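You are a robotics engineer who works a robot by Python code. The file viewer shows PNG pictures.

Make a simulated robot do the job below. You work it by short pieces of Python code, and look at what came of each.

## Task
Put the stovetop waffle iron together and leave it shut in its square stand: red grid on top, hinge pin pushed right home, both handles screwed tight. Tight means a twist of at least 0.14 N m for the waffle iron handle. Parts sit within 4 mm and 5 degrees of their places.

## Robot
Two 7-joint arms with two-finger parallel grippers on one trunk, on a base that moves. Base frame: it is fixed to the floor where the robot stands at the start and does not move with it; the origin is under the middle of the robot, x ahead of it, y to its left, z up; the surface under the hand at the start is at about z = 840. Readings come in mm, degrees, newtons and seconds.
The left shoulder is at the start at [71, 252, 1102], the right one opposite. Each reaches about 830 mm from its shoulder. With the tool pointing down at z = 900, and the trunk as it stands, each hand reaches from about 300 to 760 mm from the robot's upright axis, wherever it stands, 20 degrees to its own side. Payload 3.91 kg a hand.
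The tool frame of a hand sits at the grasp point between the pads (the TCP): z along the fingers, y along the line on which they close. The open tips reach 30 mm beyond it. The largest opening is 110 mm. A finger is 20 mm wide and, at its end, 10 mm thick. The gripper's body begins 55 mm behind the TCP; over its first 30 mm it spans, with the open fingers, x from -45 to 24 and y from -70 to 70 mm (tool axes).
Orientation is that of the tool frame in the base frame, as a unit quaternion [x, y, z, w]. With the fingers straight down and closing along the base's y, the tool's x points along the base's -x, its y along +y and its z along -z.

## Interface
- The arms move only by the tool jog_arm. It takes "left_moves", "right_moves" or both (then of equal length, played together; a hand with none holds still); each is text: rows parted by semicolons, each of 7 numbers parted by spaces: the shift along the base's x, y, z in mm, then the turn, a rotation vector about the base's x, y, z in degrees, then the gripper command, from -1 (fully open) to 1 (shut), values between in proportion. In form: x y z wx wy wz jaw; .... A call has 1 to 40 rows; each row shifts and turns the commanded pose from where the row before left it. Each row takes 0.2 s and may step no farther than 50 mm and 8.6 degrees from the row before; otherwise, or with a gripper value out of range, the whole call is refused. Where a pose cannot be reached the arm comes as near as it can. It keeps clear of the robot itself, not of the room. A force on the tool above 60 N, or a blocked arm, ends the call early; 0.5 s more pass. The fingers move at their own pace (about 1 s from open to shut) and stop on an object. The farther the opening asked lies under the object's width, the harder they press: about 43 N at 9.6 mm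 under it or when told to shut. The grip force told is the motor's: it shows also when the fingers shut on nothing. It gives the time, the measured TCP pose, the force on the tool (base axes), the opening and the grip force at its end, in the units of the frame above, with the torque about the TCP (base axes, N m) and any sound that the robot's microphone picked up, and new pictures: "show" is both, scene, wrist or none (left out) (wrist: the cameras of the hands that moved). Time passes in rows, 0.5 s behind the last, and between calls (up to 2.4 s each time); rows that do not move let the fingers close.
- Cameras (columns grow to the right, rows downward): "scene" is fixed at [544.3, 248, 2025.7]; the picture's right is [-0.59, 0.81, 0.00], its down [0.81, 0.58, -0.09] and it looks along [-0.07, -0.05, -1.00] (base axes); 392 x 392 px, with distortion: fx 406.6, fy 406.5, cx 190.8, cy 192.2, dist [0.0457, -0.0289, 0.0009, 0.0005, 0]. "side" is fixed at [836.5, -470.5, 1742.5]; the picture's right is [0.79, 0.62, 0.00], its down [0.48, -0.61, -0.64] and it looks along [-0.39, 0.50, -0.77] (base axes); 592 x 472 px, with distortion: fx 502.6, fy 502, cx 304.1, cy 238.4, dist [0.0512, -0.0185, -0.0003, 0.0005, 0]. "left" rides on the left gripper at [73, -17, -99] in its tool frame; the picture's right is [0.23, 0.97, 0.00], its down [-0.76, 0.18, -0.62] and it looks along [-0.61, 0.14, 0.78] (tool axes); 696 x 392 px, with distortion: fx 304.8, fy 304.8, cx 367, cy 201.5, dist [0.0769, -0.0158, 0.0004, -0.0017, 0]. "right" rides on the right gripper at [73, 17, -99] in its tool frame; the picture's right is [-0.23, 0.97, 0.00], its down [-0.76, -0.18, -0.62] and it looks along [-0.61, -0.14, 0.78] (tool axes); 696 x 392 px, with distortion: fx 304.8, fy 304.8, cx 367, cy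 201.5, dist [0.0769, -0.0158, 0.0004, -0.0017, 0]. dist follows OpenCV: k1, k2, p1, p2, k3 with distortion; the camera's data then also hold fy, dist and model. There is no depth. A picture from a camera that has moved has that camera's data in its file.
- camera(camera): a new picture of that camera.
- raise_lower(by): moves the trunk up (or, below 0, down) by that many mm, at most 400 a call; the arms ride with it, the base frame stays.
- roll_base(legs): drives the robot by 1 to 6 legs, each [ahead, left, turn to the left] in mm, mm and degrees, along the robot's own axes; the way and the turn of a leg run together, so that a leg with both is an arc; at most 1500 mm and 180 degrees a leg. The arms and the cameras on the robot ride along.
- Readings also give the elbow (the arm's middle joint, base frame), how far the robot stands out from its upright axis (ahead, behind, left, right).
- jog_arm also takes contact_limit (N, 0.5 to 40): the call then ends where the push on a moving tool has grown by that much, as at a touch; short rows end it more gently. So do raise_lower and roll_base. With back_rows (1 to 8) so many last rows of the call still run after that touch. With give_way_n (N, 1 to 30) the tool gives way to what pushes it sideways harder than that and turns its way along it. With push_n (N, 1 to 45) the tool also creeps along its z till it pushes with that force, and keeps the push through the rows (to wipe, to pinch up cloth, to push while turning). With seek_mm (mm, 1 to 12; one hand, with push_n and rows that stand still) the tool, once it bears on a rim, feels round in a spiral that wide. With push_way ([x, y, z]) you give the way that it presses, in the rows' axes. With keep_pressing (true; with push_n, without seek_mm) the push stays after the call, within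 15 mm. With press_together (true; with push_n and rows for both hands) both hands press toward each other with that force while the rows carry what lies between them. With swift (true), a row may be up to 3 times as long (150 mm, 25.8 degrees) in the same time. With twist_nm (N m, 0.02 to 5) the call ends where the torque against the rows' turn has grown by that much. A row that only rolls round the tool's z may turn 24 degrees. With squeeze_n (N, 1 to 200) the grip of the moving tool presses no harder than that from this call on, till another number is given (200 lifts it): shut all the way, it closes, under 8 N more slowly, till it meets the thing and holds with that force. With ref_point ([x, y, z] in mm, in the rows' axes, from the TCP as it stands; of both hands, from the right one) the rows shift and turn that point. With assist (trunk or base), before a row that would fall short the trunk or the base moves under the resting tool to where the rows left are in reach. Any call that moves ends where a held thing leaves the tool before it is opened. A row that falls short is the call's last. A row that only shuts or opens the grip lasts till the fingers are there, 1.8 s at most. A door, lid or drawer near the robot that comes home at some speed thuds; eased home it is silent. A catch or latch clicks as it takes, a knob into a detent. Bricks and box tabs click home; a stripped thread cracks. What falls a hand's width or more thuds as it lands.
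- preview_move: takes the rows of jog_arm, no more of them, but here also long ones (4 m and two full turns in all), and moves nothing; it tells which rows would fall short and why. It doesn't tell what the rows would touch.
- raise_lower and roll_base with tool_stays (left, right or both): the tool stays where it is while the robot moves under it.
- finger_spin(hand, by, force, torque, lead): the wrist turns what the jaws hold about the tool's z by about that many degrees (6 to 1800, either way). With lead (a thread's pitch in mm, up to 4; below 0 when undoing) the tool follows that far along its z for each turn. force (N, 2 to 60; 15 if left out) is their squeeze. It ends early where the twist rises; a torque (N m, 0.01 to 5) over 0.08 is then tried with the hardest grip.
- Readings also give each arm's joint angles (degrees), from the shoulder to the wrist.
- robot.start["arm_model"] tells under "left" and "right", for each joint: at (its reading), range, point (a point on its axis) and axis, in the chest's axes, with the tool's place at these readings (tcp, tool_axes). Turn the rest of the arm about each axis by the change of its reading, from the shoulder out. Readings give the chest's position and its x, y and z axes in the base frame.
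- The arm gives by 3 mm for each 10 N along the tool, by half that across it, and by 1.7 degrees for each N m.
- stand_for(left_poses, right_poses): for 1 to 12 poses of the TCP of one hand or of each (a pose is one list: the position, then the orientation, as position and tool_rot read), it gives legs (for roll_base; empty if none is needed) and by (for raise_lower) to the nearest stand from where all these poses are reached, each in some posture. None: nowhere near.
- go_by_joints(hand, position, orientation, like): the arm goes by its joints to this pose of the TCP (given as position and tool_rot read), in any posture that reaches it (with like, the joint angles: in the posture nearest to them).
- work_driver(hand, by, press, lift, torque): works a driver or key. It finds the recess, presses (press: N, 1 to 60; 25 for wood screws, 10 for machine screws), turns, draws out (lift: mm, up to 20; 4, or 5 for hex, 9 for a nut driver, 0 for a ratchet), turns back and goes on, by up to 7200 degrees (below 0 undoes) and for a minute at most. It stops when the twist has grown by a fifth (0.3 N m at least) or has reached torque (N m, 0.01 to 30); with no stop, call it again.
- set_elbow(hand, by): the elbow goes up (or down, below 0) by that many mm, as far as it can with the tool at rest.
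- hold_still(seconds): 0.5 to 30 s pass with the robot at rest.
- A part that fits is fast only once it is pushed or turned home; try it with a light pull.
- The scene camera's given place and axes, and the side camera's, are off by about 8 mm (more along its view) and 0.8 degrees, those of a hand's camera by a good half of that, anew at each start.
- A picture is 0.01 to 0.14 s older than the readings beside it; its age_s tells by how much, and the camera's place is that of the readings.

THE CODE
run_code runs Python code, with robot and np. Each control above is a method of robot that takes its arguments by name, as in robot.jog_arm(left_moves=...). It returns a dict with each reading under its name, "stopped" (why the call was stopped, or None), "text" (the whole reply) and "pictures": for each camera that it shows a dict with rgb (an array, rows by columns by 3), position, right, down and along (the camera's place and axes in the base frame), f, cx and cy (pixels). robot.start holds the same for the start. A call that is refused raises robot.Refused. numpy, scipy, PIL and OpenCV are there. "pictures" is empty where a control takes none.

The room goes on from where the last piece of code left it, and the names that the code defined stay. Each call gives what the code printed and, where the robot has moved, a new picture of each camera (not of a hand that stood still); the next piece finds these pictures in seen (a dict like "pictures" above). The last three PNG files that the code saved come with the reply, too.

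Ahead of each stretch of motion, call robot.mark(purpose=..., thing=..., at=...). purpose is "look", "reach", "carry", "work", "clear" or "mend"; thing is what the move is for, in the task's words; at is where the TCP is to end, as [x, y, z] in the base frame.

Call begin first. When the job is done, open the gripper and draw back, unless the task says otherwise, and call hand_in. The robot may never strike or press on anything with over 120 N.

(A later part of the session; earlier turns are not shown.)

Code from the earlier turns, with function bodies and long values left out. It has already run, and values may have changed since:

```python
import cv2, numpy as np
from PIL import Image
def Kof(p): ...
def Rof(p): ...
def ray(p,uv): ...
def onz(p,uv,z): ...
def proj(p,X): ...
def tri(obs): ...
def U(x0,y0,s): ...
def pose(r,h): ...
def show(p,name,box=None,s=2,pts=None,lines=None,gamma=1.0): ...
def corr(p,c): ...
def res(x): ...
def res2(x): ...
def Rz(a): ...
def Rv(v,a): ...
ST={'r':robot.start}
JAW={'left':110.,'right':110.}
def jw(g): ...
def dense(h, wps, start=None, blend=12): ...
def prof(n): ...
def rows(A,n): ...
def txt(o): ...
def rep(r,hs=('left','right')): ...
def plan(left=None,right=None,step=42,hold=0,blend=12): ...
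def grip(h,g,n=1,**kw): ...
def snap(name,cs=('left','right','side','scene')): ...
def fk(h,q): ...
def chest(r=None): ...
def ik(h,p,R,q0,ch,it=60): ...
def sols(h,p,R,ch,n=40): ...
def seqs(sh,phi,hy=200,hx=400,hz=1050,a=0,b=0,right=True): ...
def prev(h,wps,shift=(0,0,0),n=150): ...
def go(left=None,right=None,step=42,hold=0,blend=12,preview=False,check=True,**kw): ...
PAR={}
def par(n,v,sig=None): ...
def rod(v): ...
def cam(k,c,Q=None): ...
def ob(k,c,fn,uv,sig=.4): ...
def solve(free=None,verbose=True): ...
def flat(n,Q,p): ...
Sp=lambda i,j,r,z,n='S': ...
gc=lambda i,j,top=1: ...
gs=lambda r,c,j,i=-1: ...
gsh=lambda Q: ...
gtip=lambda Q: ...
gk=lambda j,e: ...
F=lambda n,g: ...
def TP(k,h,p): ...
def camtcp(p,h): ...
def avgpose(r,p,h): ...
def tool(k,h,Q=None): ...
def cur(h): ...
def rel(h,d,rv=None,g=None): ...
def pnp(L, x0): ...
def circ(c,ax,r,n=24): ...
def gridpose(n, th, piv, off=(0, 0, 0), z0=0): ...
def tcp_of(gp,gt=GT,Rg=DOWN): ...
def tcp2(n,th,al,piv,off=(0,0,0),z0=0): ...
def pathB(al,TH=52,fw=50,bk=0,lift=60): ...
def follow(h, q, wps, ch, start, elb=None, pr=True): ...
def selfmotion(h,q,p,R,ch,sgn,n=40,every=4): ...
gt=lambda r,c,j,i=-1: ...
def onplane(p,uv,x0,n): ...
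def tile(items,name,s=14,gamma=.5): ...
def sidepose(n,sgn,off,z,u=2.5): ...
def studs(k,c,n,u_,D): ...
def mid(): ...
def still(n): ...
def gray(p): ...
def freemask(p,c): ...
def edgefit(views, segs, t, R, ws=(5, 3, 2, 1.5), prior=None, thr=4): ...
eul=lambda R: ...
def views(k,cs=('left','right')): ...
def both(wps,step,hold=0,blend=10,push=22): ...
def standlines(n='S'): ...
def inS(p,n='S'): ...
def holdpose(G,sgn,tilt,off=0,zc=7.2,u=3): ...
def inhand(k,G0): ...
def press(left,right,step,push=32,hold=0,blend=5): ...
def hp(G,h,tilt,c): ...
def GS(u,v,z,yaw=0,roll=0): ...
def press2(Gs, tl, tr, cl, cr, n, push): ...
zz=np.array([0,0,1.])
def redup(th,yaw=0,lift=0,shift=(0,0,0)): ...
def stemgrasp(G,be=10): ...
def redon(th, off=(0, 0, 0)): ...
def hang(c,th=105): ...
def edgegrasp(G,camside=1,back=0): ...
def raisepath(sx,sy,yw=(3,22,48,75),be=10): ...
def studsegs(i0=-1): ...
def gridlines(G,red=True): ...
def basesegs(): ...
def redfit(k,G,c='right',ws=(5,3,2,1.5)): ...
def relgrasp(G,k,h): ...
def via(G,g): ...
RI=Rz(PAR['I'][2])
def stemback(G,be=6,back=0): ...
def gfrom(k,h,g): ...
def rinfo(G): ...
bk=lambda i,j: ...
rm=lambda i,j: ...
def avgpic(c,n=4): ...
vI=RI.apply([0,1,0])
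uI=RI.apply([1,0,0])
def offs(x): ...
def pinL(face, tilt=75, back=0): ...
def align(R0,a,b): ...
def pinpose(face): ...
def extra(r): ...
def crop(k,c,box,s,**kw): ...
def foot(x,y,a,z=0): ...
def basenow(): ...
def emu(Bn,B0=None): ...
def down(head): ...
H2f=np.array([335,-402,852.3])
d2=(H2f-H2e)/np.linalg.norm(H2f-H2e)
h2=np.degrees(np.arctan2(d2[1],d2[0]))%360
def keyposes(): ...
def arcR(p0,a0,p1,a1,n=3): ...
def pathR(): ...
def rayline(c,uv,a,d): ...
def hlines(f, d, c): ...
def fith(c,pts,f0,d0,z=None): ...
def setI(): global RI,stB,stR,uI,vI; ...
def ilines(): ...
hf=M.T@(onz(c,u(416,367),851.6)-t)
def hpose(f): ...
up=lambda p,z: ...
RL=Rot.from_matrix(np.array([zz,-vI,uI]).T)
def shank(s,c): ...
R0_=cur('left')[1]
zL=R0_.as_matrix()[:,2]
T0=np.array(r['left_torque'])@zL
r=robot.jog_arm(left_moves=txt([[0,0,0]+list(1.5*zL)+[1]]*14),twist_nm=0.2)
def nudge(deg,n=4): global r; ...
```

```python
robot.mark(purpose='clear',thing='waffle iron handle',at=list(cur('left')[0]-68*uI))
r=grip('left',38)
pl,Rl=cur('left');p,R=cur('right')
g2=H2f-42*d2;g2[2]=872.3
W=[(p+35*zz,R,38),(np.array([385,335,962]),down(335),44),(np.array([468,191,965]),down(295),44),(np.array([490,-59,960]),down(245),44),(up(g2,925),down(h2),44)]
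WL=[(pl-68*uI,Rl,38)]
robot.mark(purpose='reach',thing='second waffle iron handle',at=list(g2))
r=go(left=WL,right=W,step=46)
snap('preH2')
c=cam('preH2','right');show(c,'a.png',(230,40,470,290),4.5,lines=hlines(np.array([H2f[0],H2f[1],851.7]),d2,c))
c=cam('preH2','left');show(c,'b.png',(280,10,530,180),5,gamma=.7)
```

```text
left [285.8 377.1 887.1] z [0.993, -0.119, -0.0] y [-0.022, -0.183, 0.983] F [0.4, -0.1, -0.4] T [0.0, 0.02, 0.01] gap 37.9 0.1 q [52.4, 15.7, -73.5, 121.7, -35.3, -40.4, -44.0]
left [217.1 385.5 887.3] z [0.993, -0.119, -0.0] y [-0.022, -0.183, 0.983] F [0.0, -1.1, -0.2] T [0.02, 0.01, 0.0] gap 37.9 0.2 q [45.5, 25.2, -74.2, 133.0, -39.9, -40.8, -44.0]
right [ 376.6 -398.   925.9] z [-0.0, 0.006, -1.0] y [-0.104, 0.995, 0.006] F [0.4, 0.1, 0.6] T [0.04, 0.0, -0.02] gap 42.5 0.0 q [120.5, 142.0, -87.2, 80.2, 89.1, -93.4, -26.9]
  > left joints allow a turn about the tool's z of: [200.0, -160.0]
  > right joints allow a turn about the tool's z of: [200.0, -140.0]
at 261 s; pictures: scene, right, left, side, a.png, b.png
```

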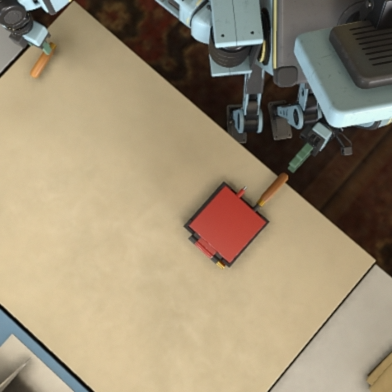

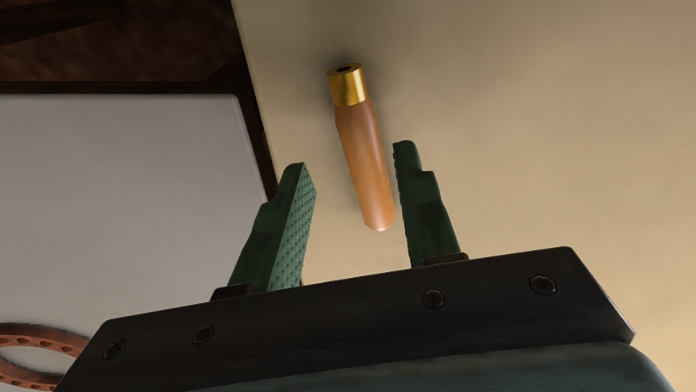

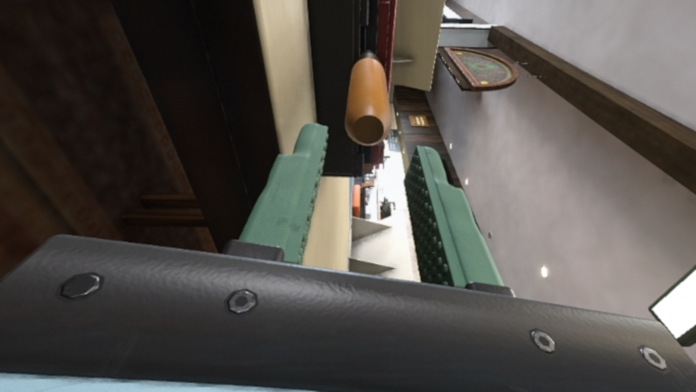

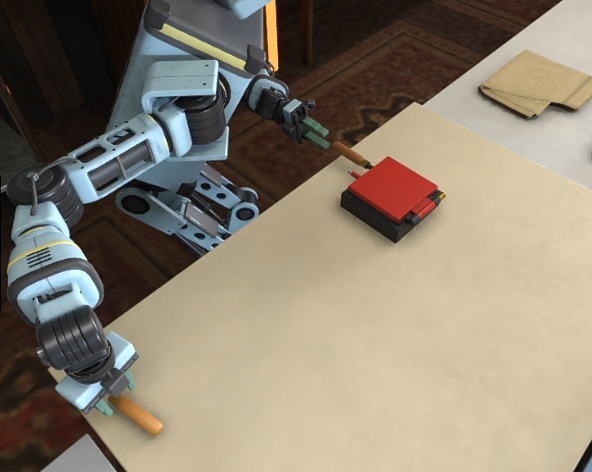

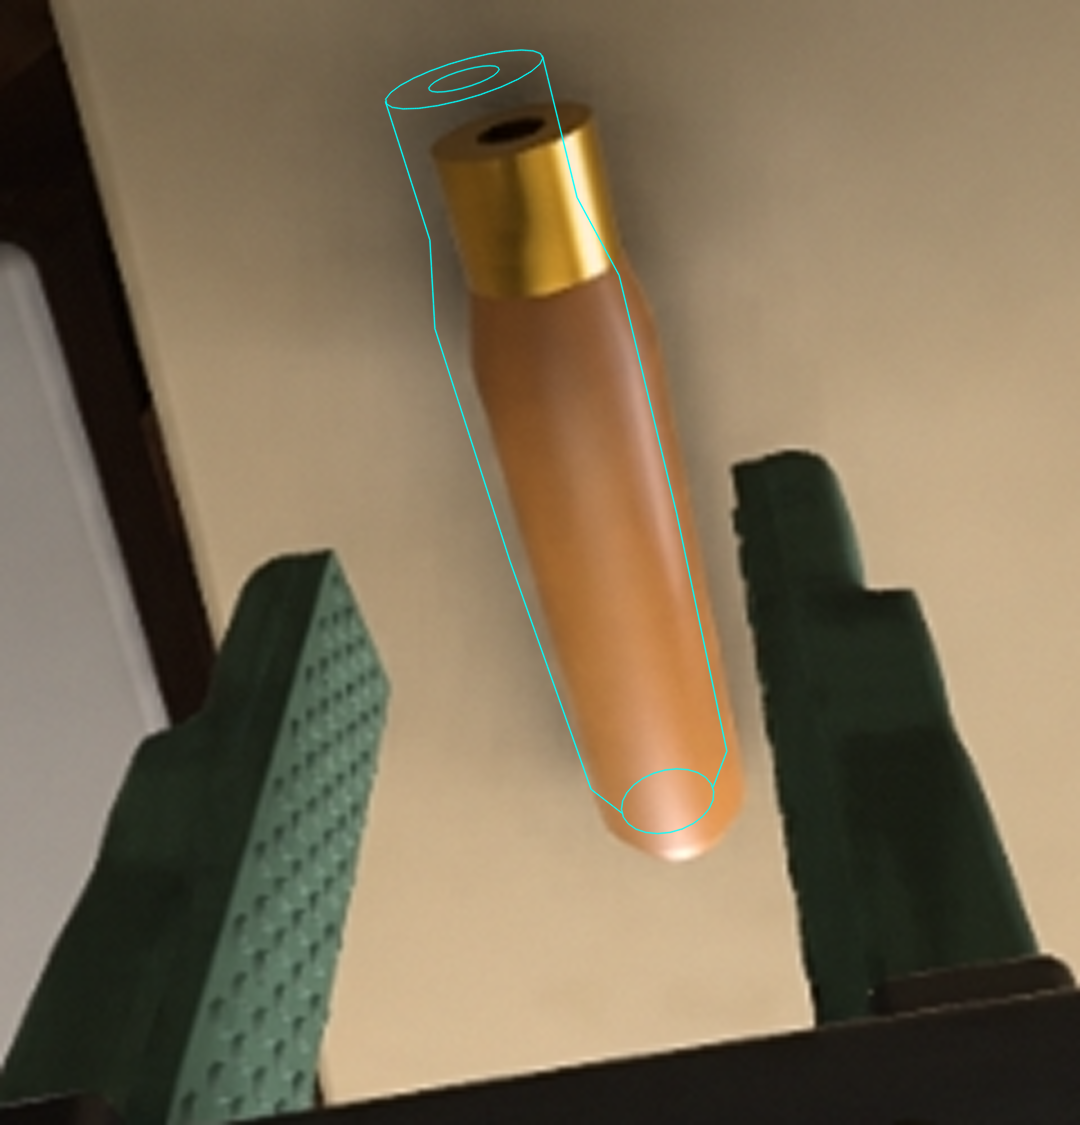

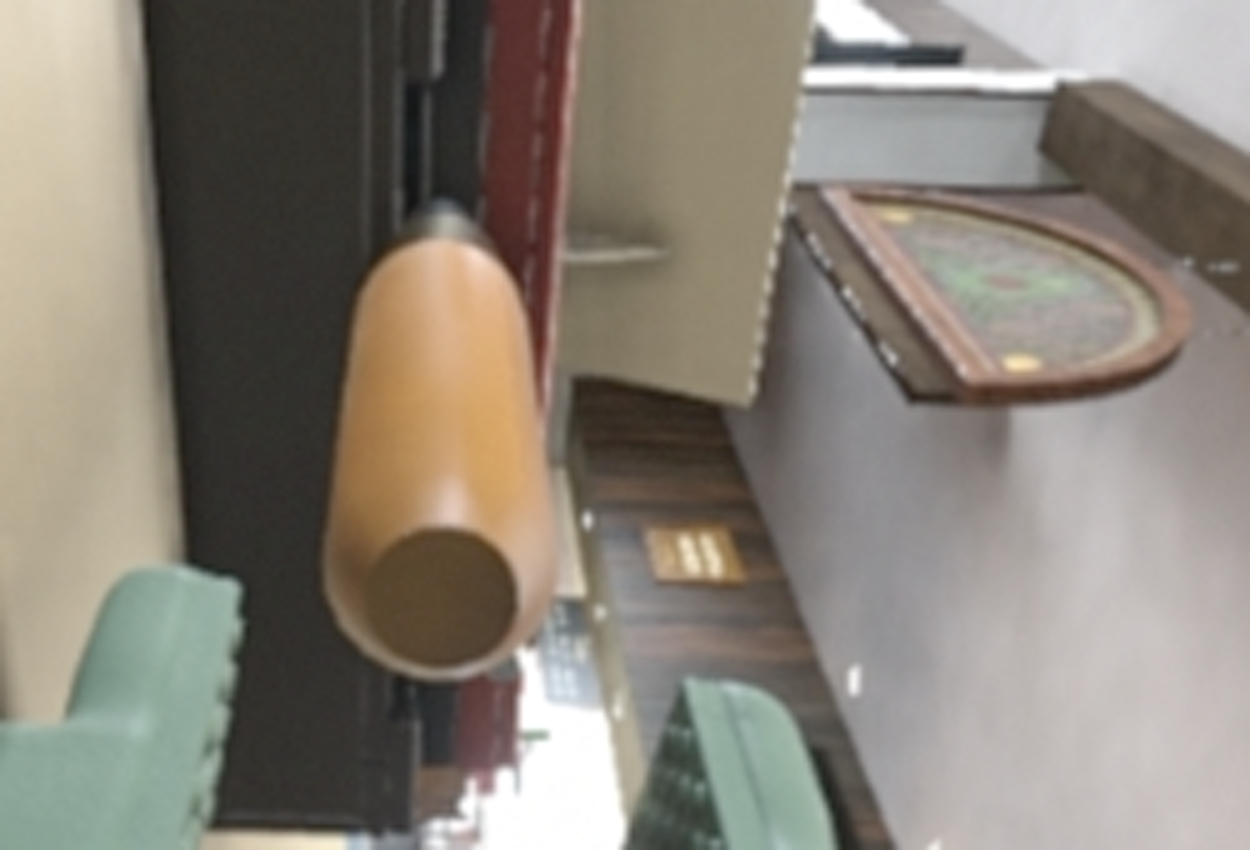

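```python
c=cam('preH2','right');u=U(230,40,4.5)
f2,d2=fith(c,[(u(431,152),0),(u(593,110),0),(u(471,290),16),(u(623,250),16),(u(473,372),None),(u(657,325),None),(u(542,605),None),(u(705,570),None),(u(604,822),None),(u(745,785),None)],H2f,d2,851.6)
h2=np.degrees(np.arctan2(d2[1],d2[0]))%360;print(f2,h2)
g2=f2-42*d2;g2[2]=872.3
r=go(right=[(g2+25*zz,down(h2),42),(g2,down(h2),40)],step=25)
assert not r['stopped'] and np.linalg.norm(r['right_ft_force'])<4
r=grip('right',0)
snap('gripH2')
c=cam('gripH2','right');show(c,'a.png',(220,0,480,290),4,lines=hlines(f2,d2,c))
c=cam('spinB4','right');u=U(130,0,3)
print([inS(onz(c,u(*q),PAR['zt'][0]+61.2),'I') for q in [(1074,268),(1015,172),(1143,154),(1013,0),(1155,0)]])
print([inS(onz(c,u(*q),PAR['zt'][0]+67.4),'I') for q in [(25,141),(590,0)]])
```

```text
rms 0.41
[ 341.7  -397.34  851.6 ] 184.68258435695643
right [ 383.6 -395.5  871.9] z [0.004, -0.002, -1.0] y [-0.088, 0.996, -0.002] F [0.2, -0.2, -0.1] T [0.01, 0.01, 0.0] gap 39.5 0.0 q [124.8, 141.6, -95.0, 80.6, 86.3, -87.3, -24.8]
  > right joints allow a turn about the tool's z of: [200.0, -140.0]
right [ 384.  -395.3  871.9] z [-0.002, -0.008, -1.0] y [-0.088, 0.996, -0.008] F [0.8, -0.4, 0.5] T [0.0, 0.04, 0.03] gap 23.5 43.2 q [124.6, 141.4, -95.1, 80.7, 86.1, -87.4, -24.6]
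[array([-113.17,  -27.29,   61.2 ]), array([-101.51,  -20.96,   61.2 ]), array([-102.98,  -33.8 ,   61.2 ]), array([-86.39, -20.83,  61.2 ]), array([-89.63, -33.77,  61.2 ])]
[array([-76.77,  72.77,  67.4 ]), array([-76.89,  17.39,  67.4 ])]
at 262 s; pictures: scene, right, side, a.png
```

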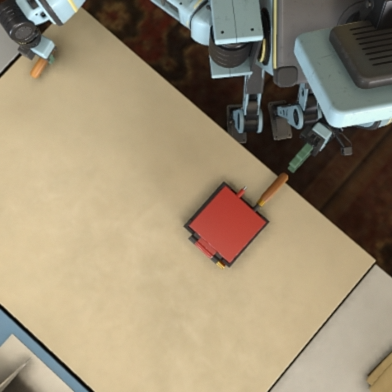

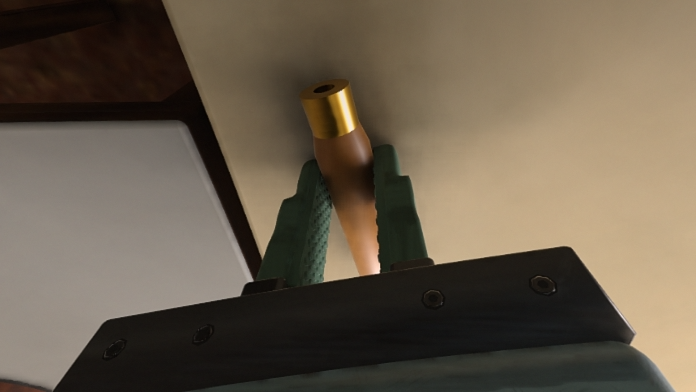

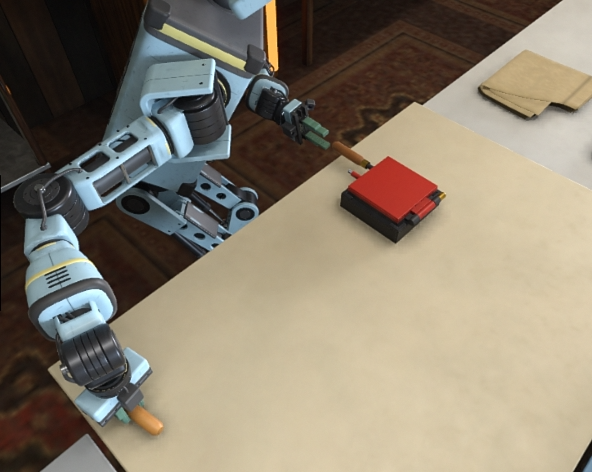

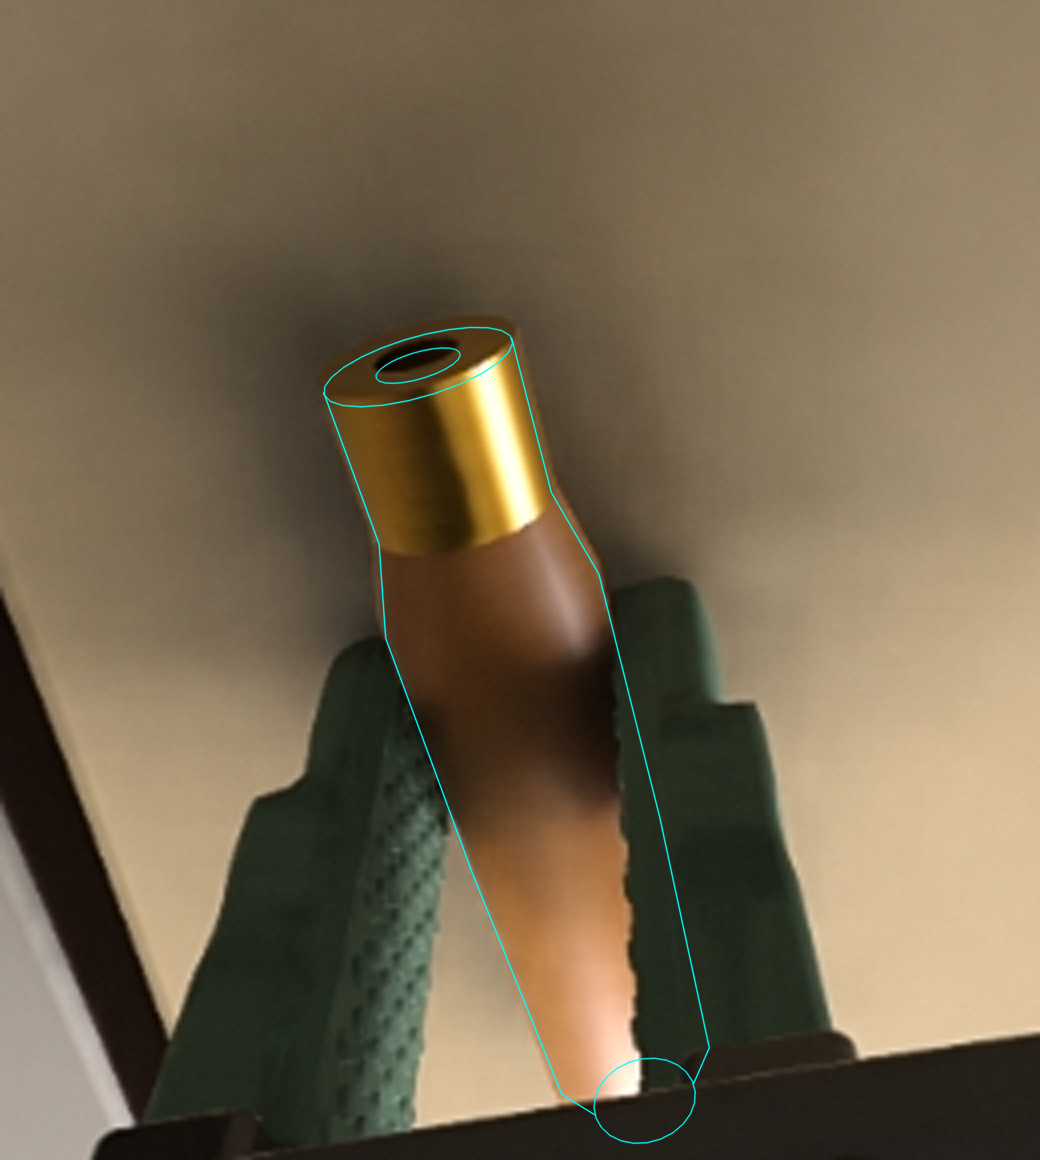

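```python
c=cam('gripH2','right');t,M=tool('gripH2','right');u=U(220,0,4)
hf1=hf.copy();hf=M.T@(onz(c,u(416,357),851.6)-t);hd=M.T@d2;print(hf,hd.round(4).tolist())
hd[1]=0;hd/=np.linalg.norm(hd)
sR=flat('I',PAR,(-113.5,-27.7,60.8))
pB,RB=hpose(sR-7*uI);p,R=cur('right')
W=[(p+25*zz,R,0),(np.array([410,-310,935]),down(h2+15),0),(np.array([490,-59,960]),down(245),0),(np.array([462,185,968]),down(300),0),(up(pB+25*uI-5*vI,966),down(342),0),(pB+20*zz,Rz(-2)*RB,0),(pB,RB,0)]
wl=flat('I',PAR,(-280,-27.7,60.8));RL2=Rv(uI,-80)*RL
robot.mark(purpose='carry',thing='second waffle iron handle',at=list(hpose(sR+7*uI)[0]))
r=go(left=[(wl,RL2,38)],right=W,step=46)
snap('preR1')
t,M=tool('preR1','right');f=t+M@hf;d=M@hd;print(inS(f,'I'),RI.inv().apply(d).round(4).tolist())
c=cam('preR1','right');show(c,'a.png',(240,0,400,130),8,gamma=.7)
c=cam('preR1','left');show(c,'b.png',(320,10,420,130),10,gamma=.6)
```

```text
[42.84  0.52 21.29] [1.0, 0.0063, 0.003]
left [198.7 330.4 898.3] z [0.993, -0.119, 0.004] y [-0.024, -0.174, 0.984] F [0.0, 0.5, 0.4] T [0.02, -0.02, -0.01] gap 37.9 0.0 q [41.3, 18.6, -79.9, 134.4, -45.2, -46.9, -48.5]
right [315.2 316.9 919.2] z [0.004, -0.006, -1.0] y [-0.122, -0.993, 0.006] F [0.2, 0.6, -0.5] T [0.02, 0.0, -0.01] gap 23.5 43.5 q [115.2, 49.0, -83.4, 134.2, 90.2, -94.8, -47.1]
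  > left joints allow a turn about the tool's z of: [190.0, -100.0]
  > right joints allow a turn about the tool's z of: [220.0, -120.0]
[-120.68  -26.63   59.04] [1.0, 0.0009, 0.0007]
at 268 s; pictures: scene, right, left, side, a.png, b.png
```

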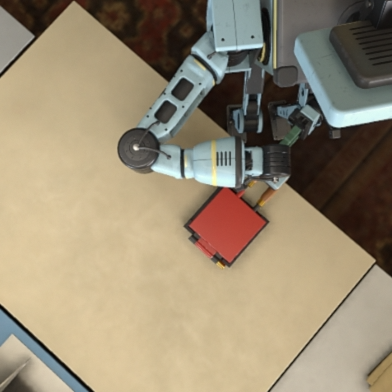

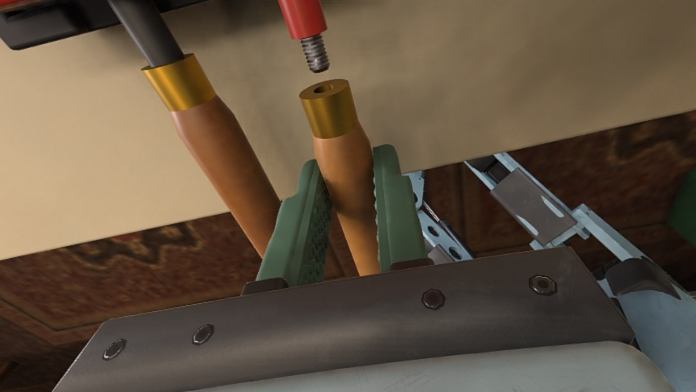

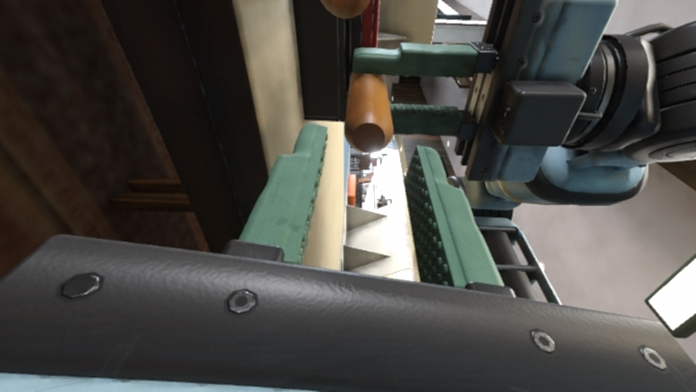

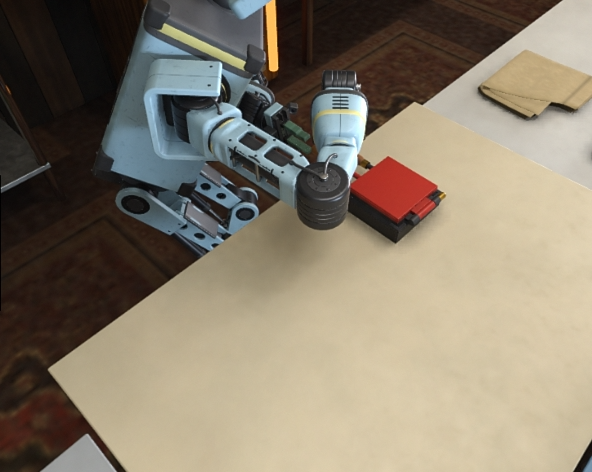

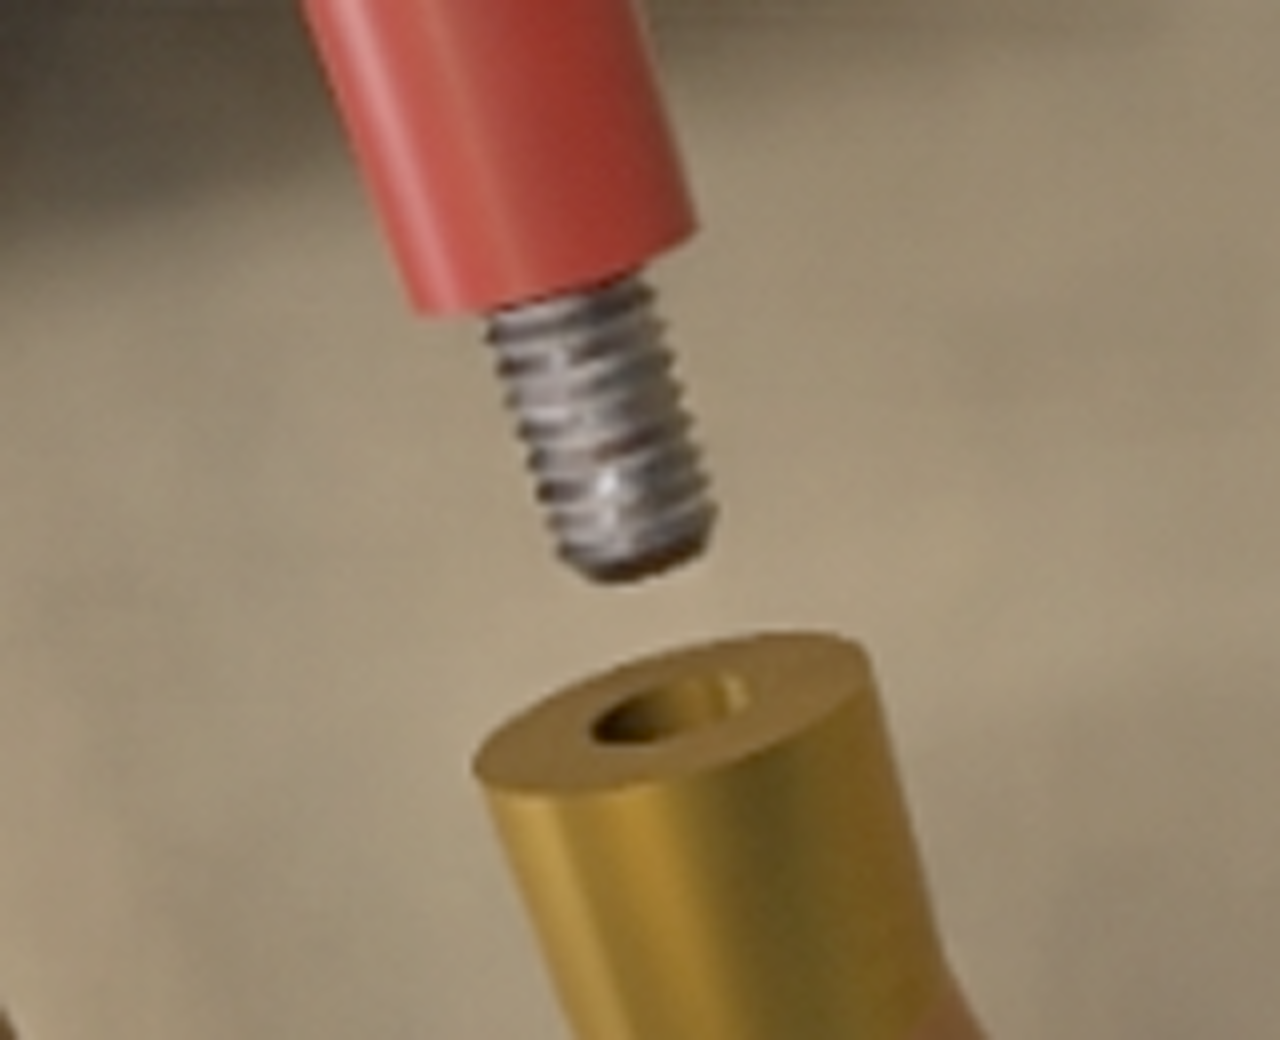

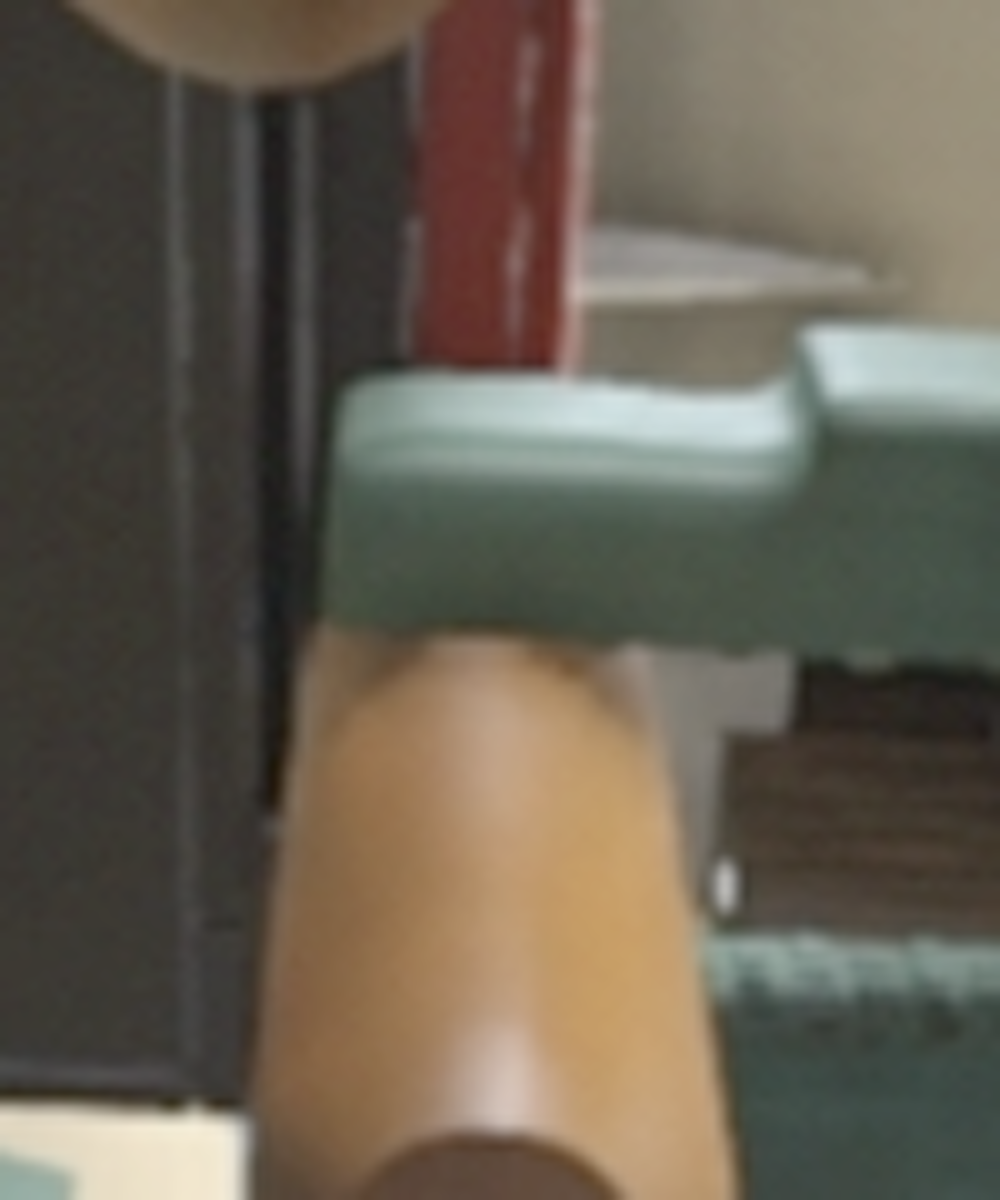

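```python
cr=cam('preR1','right');u=U(240,0,8)
for z in (59.5,60.8):
    print('hole',inS(onz(cr,u(671,708),f[2]),'I'),'tip',inS(onz(cr,u(648,566),PAR['zt'][0]+z),'I'),'shoulder',[inS(onz(cr,u(*q),PAR['zt'][0]+z),'I') for q in [(413,314),(699,226)]])
cl=cam('preR1','left');u=U(320,10,10)
for q in [(416,300),(572,300),(300,300)]: print(inS(onplane(cl,u(*q),flat('I',PAR,(-76,0,0)),uI),'I'))
for q in [(305,650),(645,660),(252,1100),(725,1120)]: print(np.round(rayline(cl,u(*q),f,-d),1))
o,e=ray(cl,u(645,660));n=np.cross(-d,e);print(n/np.linalg.norm(n))
```

```text
hole [-120.38  -26.66   59.04] tip [-114.01  -27.71   59.5 ] shoulder [array([-102.27,  -21.19,   59.5 ]), array([-101.81,  -34.13,   59.5 ])]
hole [-120.38  -26.66   59.04] tip [-113.71  -27.95   60.8 ] shoulder [array([-102.09,  -21.49,   60.8 ]), array([-101.64,  -34.29,   60.8 ])]
[-76.   -14.07  54.18]
[-76.   -13.46  67.52]
[-76.   -14.55  44.27]
[ 16.6 -12.1]
[20.5 12.9]
[ 95.4 -11.8]
[99.6 13.4]
[0.03 0.24 0.97]
at 268 s; pictures: none, as the robot has not moved
```

```python
rows_=[list(2.5*uI+1.15*zz-1.2*vI)+[0,0,0,1]]+[list(1.5*uI)+[0,0,0,1]]*10
r=robot.jog_arm(right_moves=txt(rows_),contact_limit=3);ST['r']=r;rep(r);extra(r)
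snap('onR1')
t,M=tool('onR1','right');f=t+M@hf;d=M@hd;print(inS(f,'I'),RI.inv().apply(d).round(4).tolist())
c=cam('onR1','right');show(c,'a.png',(240,0,400,130),8,gamma=.7)
c=cam('onR1','left');show(c,'b.png',(320,40,420,160),9,gamma=.6,lines=hlines(f,d,c))
```

```text
STOPPED: stopped in row 11 (right hand): the force on the tool changed by as much as was asked; the commanded pose now lies on the row's line, as far along as the tool got
left [199.1 330.6 898.4] z [0.993, -0.119, 0.004] y [-0.024, -0.174, 0.984] F [-0.5, 0.0, -0.1] T [-0.01, -0.03, 0.03] gap 37.9 0.1 q [41.3, 18.6, -79.9, 134.4, -45.1, -46.9, -48.5]
right [328.9 313.7 921.2] z [0.004, -0.006, -1.0] y [-0.12, -0.993, 0.006] F [2.6, 0.5, -1.9] T [-0.02, -0.01, 0.09] gap 23.5 42.9 q [115.1, 50.9, -82.9, 133.1, 90.2, -95.0, -50.3]
["right joints allow a turn about the tool's z of: [220.0, -120.0]", "stopped in row 11 (right hand): the force on the tool changed by as much as was asked; the commanded pose now lies on the row's line, as far along as the tool got"]
[-106.63  -27.8    60.75] [1.0, 0.0012, 0.0011]
at 271 s; pictures: scene, right, side, a.png, b.png
```

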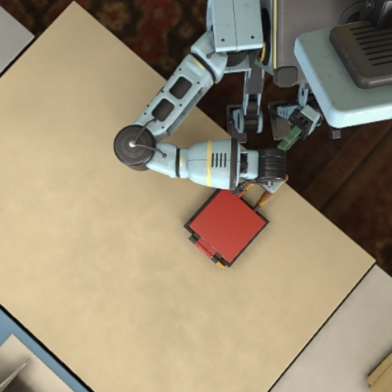

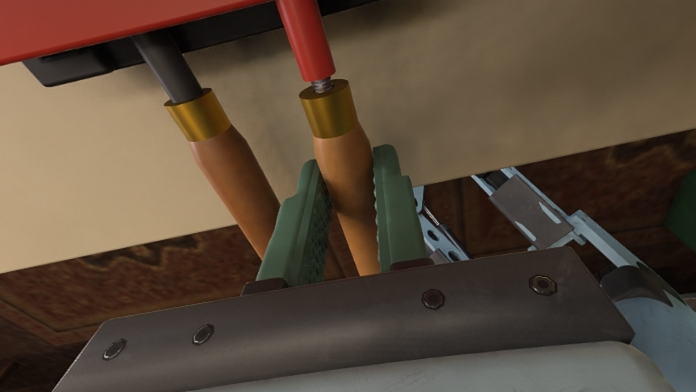

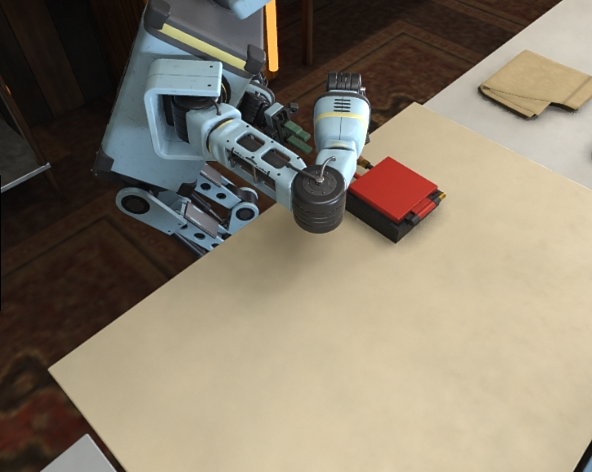

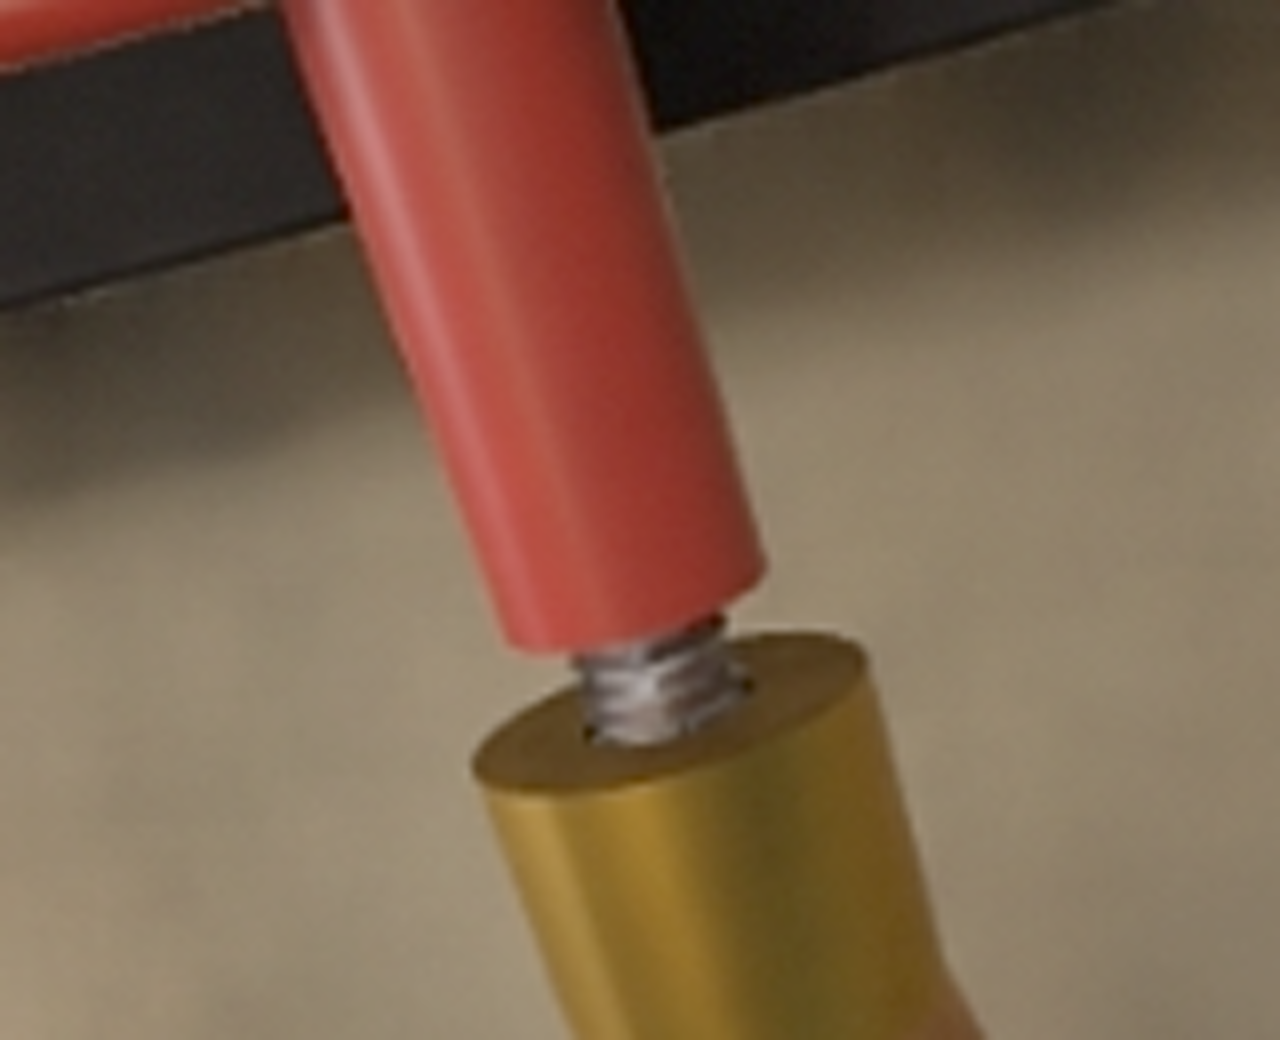

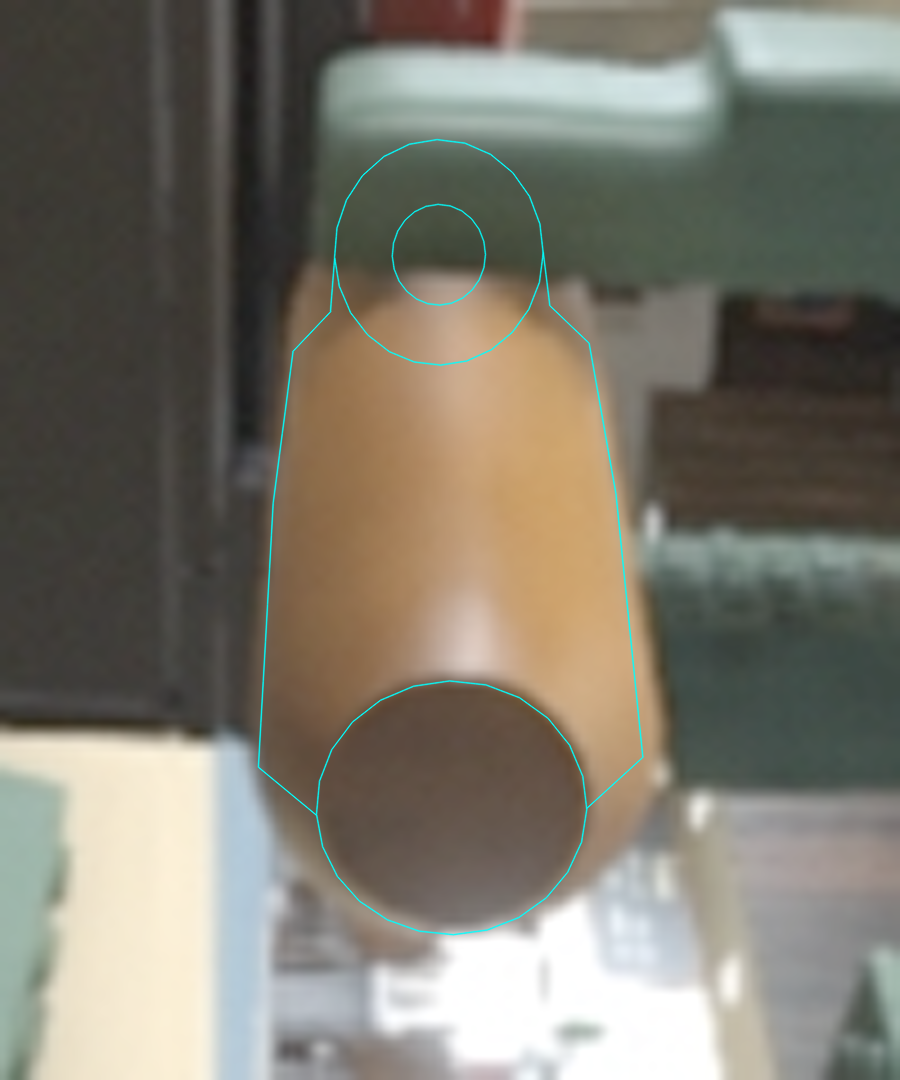

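```python
fR=f.copy();gl=fR-94*uI+.1*zz
robot.mark(purpose='reach',thing='second waffle iron handle',at=list(gl))
r=go(left=[(gl,RL2,34)],step=30)
snap('LR1')
t,M=tool('LR1','left');print(inS(t,'I'),RI.inv().apply(M[:,2]).round(4).tolist())
Image.fromarray(np.hstack([crop(k,'left',(300,70,440,270),4,gamma=.6) for k in ['turnB1','LR1']])).save('a.png')
cl=cam('LR1','left');show(cl,'b.png',(300,70,440,270),5,gamma=.6,lines=hlines(t+94*M[:,2],M[:,2],cl))
```

```text
left [279.9 320.1 900.4] z [0.993, -0.119, 0.004] y [-0.024, -0.174, 0.984] F [-0.1, -1.2, 0.1] T [0.01, 0.01, 0.0] gap 35.1 0.1 q [48.3, 8.0, -76.4, 121.5, -38.3, -45.2, -48.7]
  > left joints allow a turn about the tool's z of: [200.0, -90.0]
[-198.14  -28.01   60.65] [1.0, 0.0027, 0.0031]
at 272 s; pictures: scene, left, side, a.png, b.png
```

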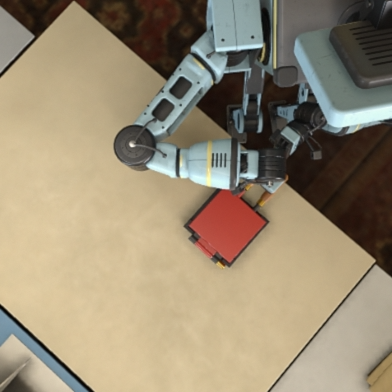

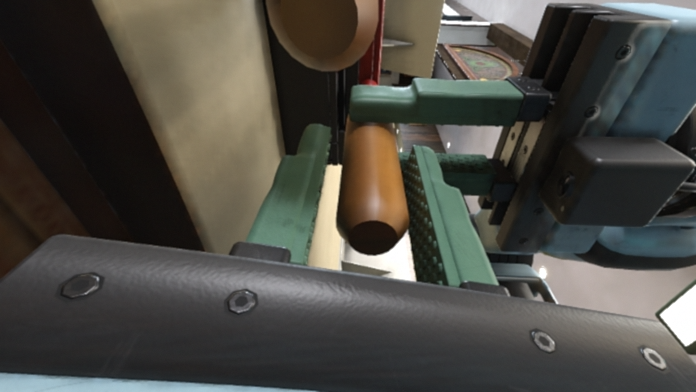

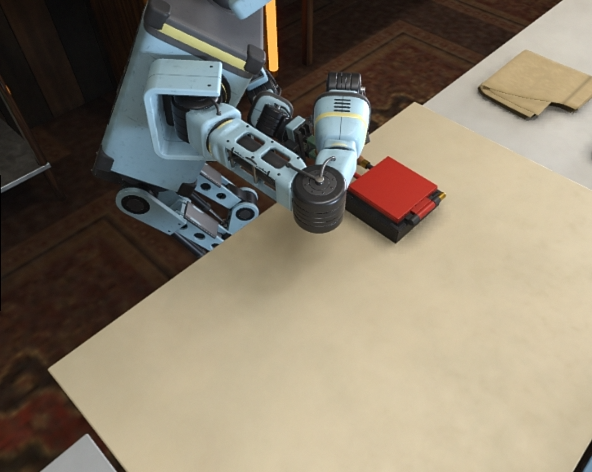

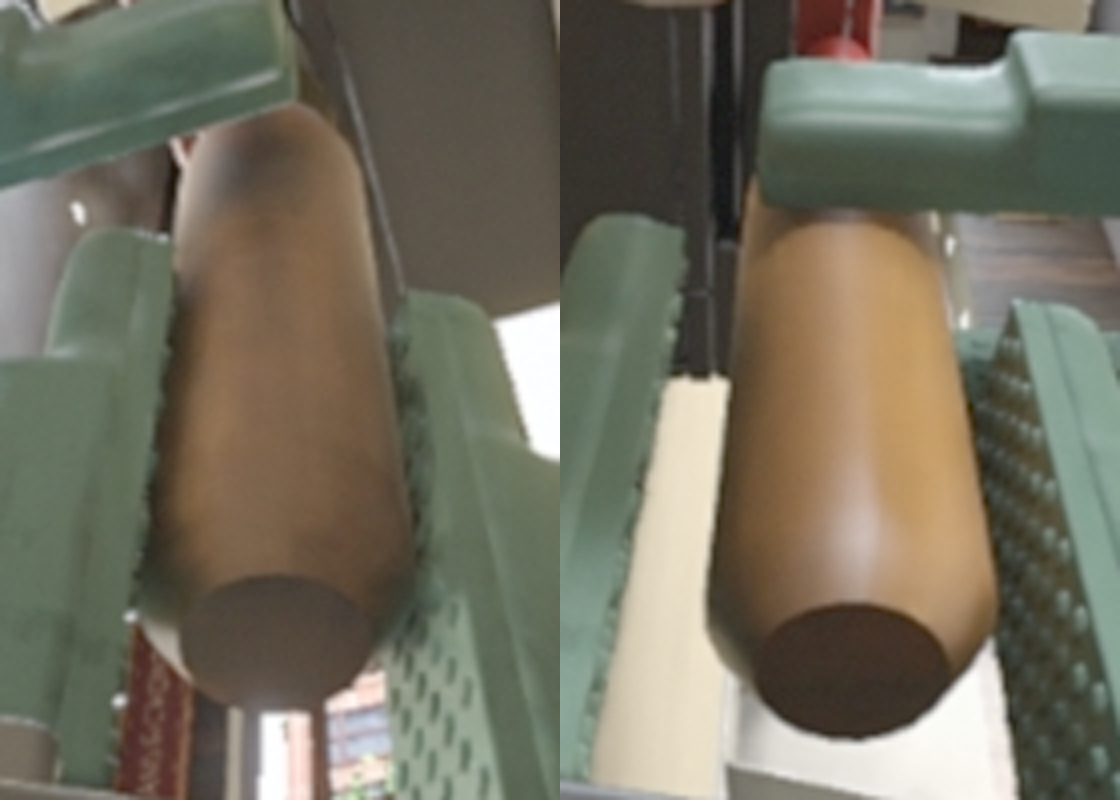

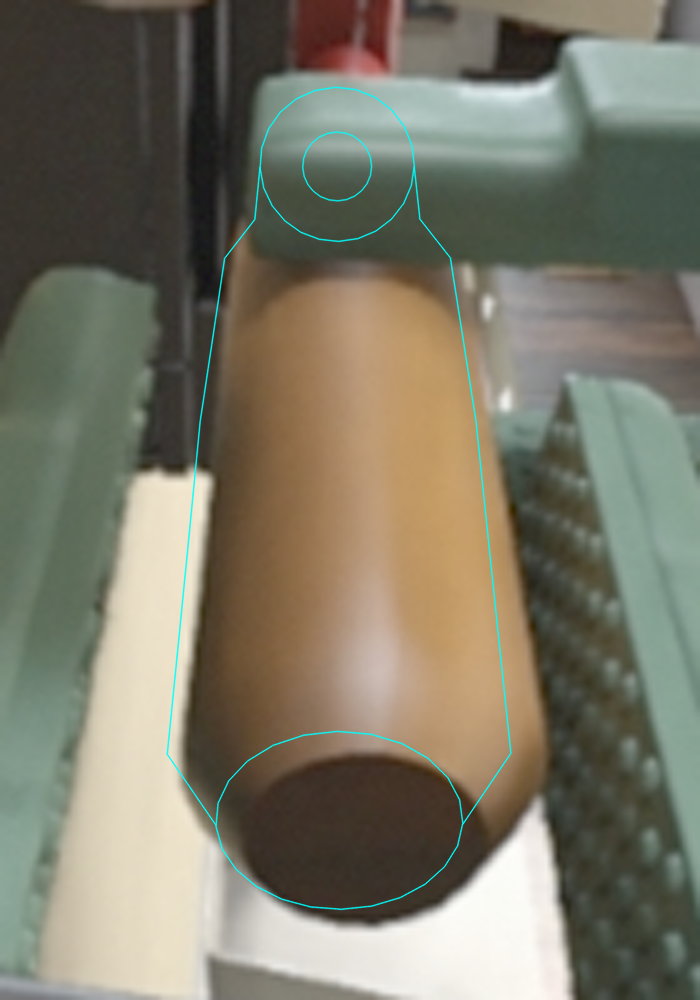

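```python
robot.mark(purpose='work',thing='second waffle iron handle',at=list(gl+4*uI))
r=robot.jog_arm(left_moves=txt([list(.9*M[:,1]-.3*M[:,0])+list(.3*vI)+[jw(30)],[0]*6+[1]]));ST['r']=r;JAW['left']=0;rep(r)
assert 21<r['left_finger_gap']<26
r=grip('right',38)
r=robot.jog_arm(left_moves=txt([[0]*6+[1]]*1+[[0,0,0]+list(20*uI)+[1]]*9),push_n=2.5);ST['r']=r;rep(r);extra(r)
snap('turnR1')
print(inS(cur('left')[0],'I'))
Image.fromarray(np.hstack([crop(k,'right',(270,0,380,150),6,gamma=.7) for k in ['LR1','turnR1']])).save('a.png')
```

```text
left [280.2 320.3 902. ] z [0.993, -0.119, 0.001] y [-0.021, -0.169, 0.985] F [-0.8, 0.8, -0.4] T [0.01, -0.09, 0.04] gap 23.6 43.4 q [48.5, 8.0, -76.3, 121.8, -37.6, -45.7, -48.9]
right [327.6 313.5 920. ] z [-0.0, -0.006, -1.0] y [-0.118, -0.993, 0.006] F [-0.6, -1.9, -2.5] T [-0.02, 0.03, 0.09] gap 23.5 43.3 q [115.1, 50.9, -82.9, 133.0, 90.4, -95.0, -50.3]
right [328.9 313.7 920.8] z [0.002, -0.006, -1.0] y [-0.13, -0.992, 0.006] F [-0.5, -0.1, -0.5] T [0.05, 0.03, 0.01] gap 37.7 0.0 q [115.1, 50.9, -82.8, 133.0, 90.5, -95.1, -49.8]
left [280.4 319.9 901.2] z [0.992, -0.123, 0.0] y [0.022, 0.173, -0.985] F [-1.6, -1.3, -0.4] T [0.04, 0.1, -0.13] gap 23.6 43.3 q [104.5, -1.0, -120.5, 121.5, -31.8, -83.4, -173.8]
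right [328.9 313.4 920.6] z [0.002, -0.006, -1.0] y [-0.13, -0.992, 0.006] F [-0.9, -0.5, -0.5] T [0.03, 0.0, -0.02] gap 37.7 0.2 q [115.1, 50.9, -82.9, 133.0, 90.5, -95.1, -49.8]
["left joints allow a turn about the tool's z of: [20.0, -270.0]"]
[-197.49  -27.79   61.8 ]
at 276 s; pictures: scene, right, left, side, a.png
```

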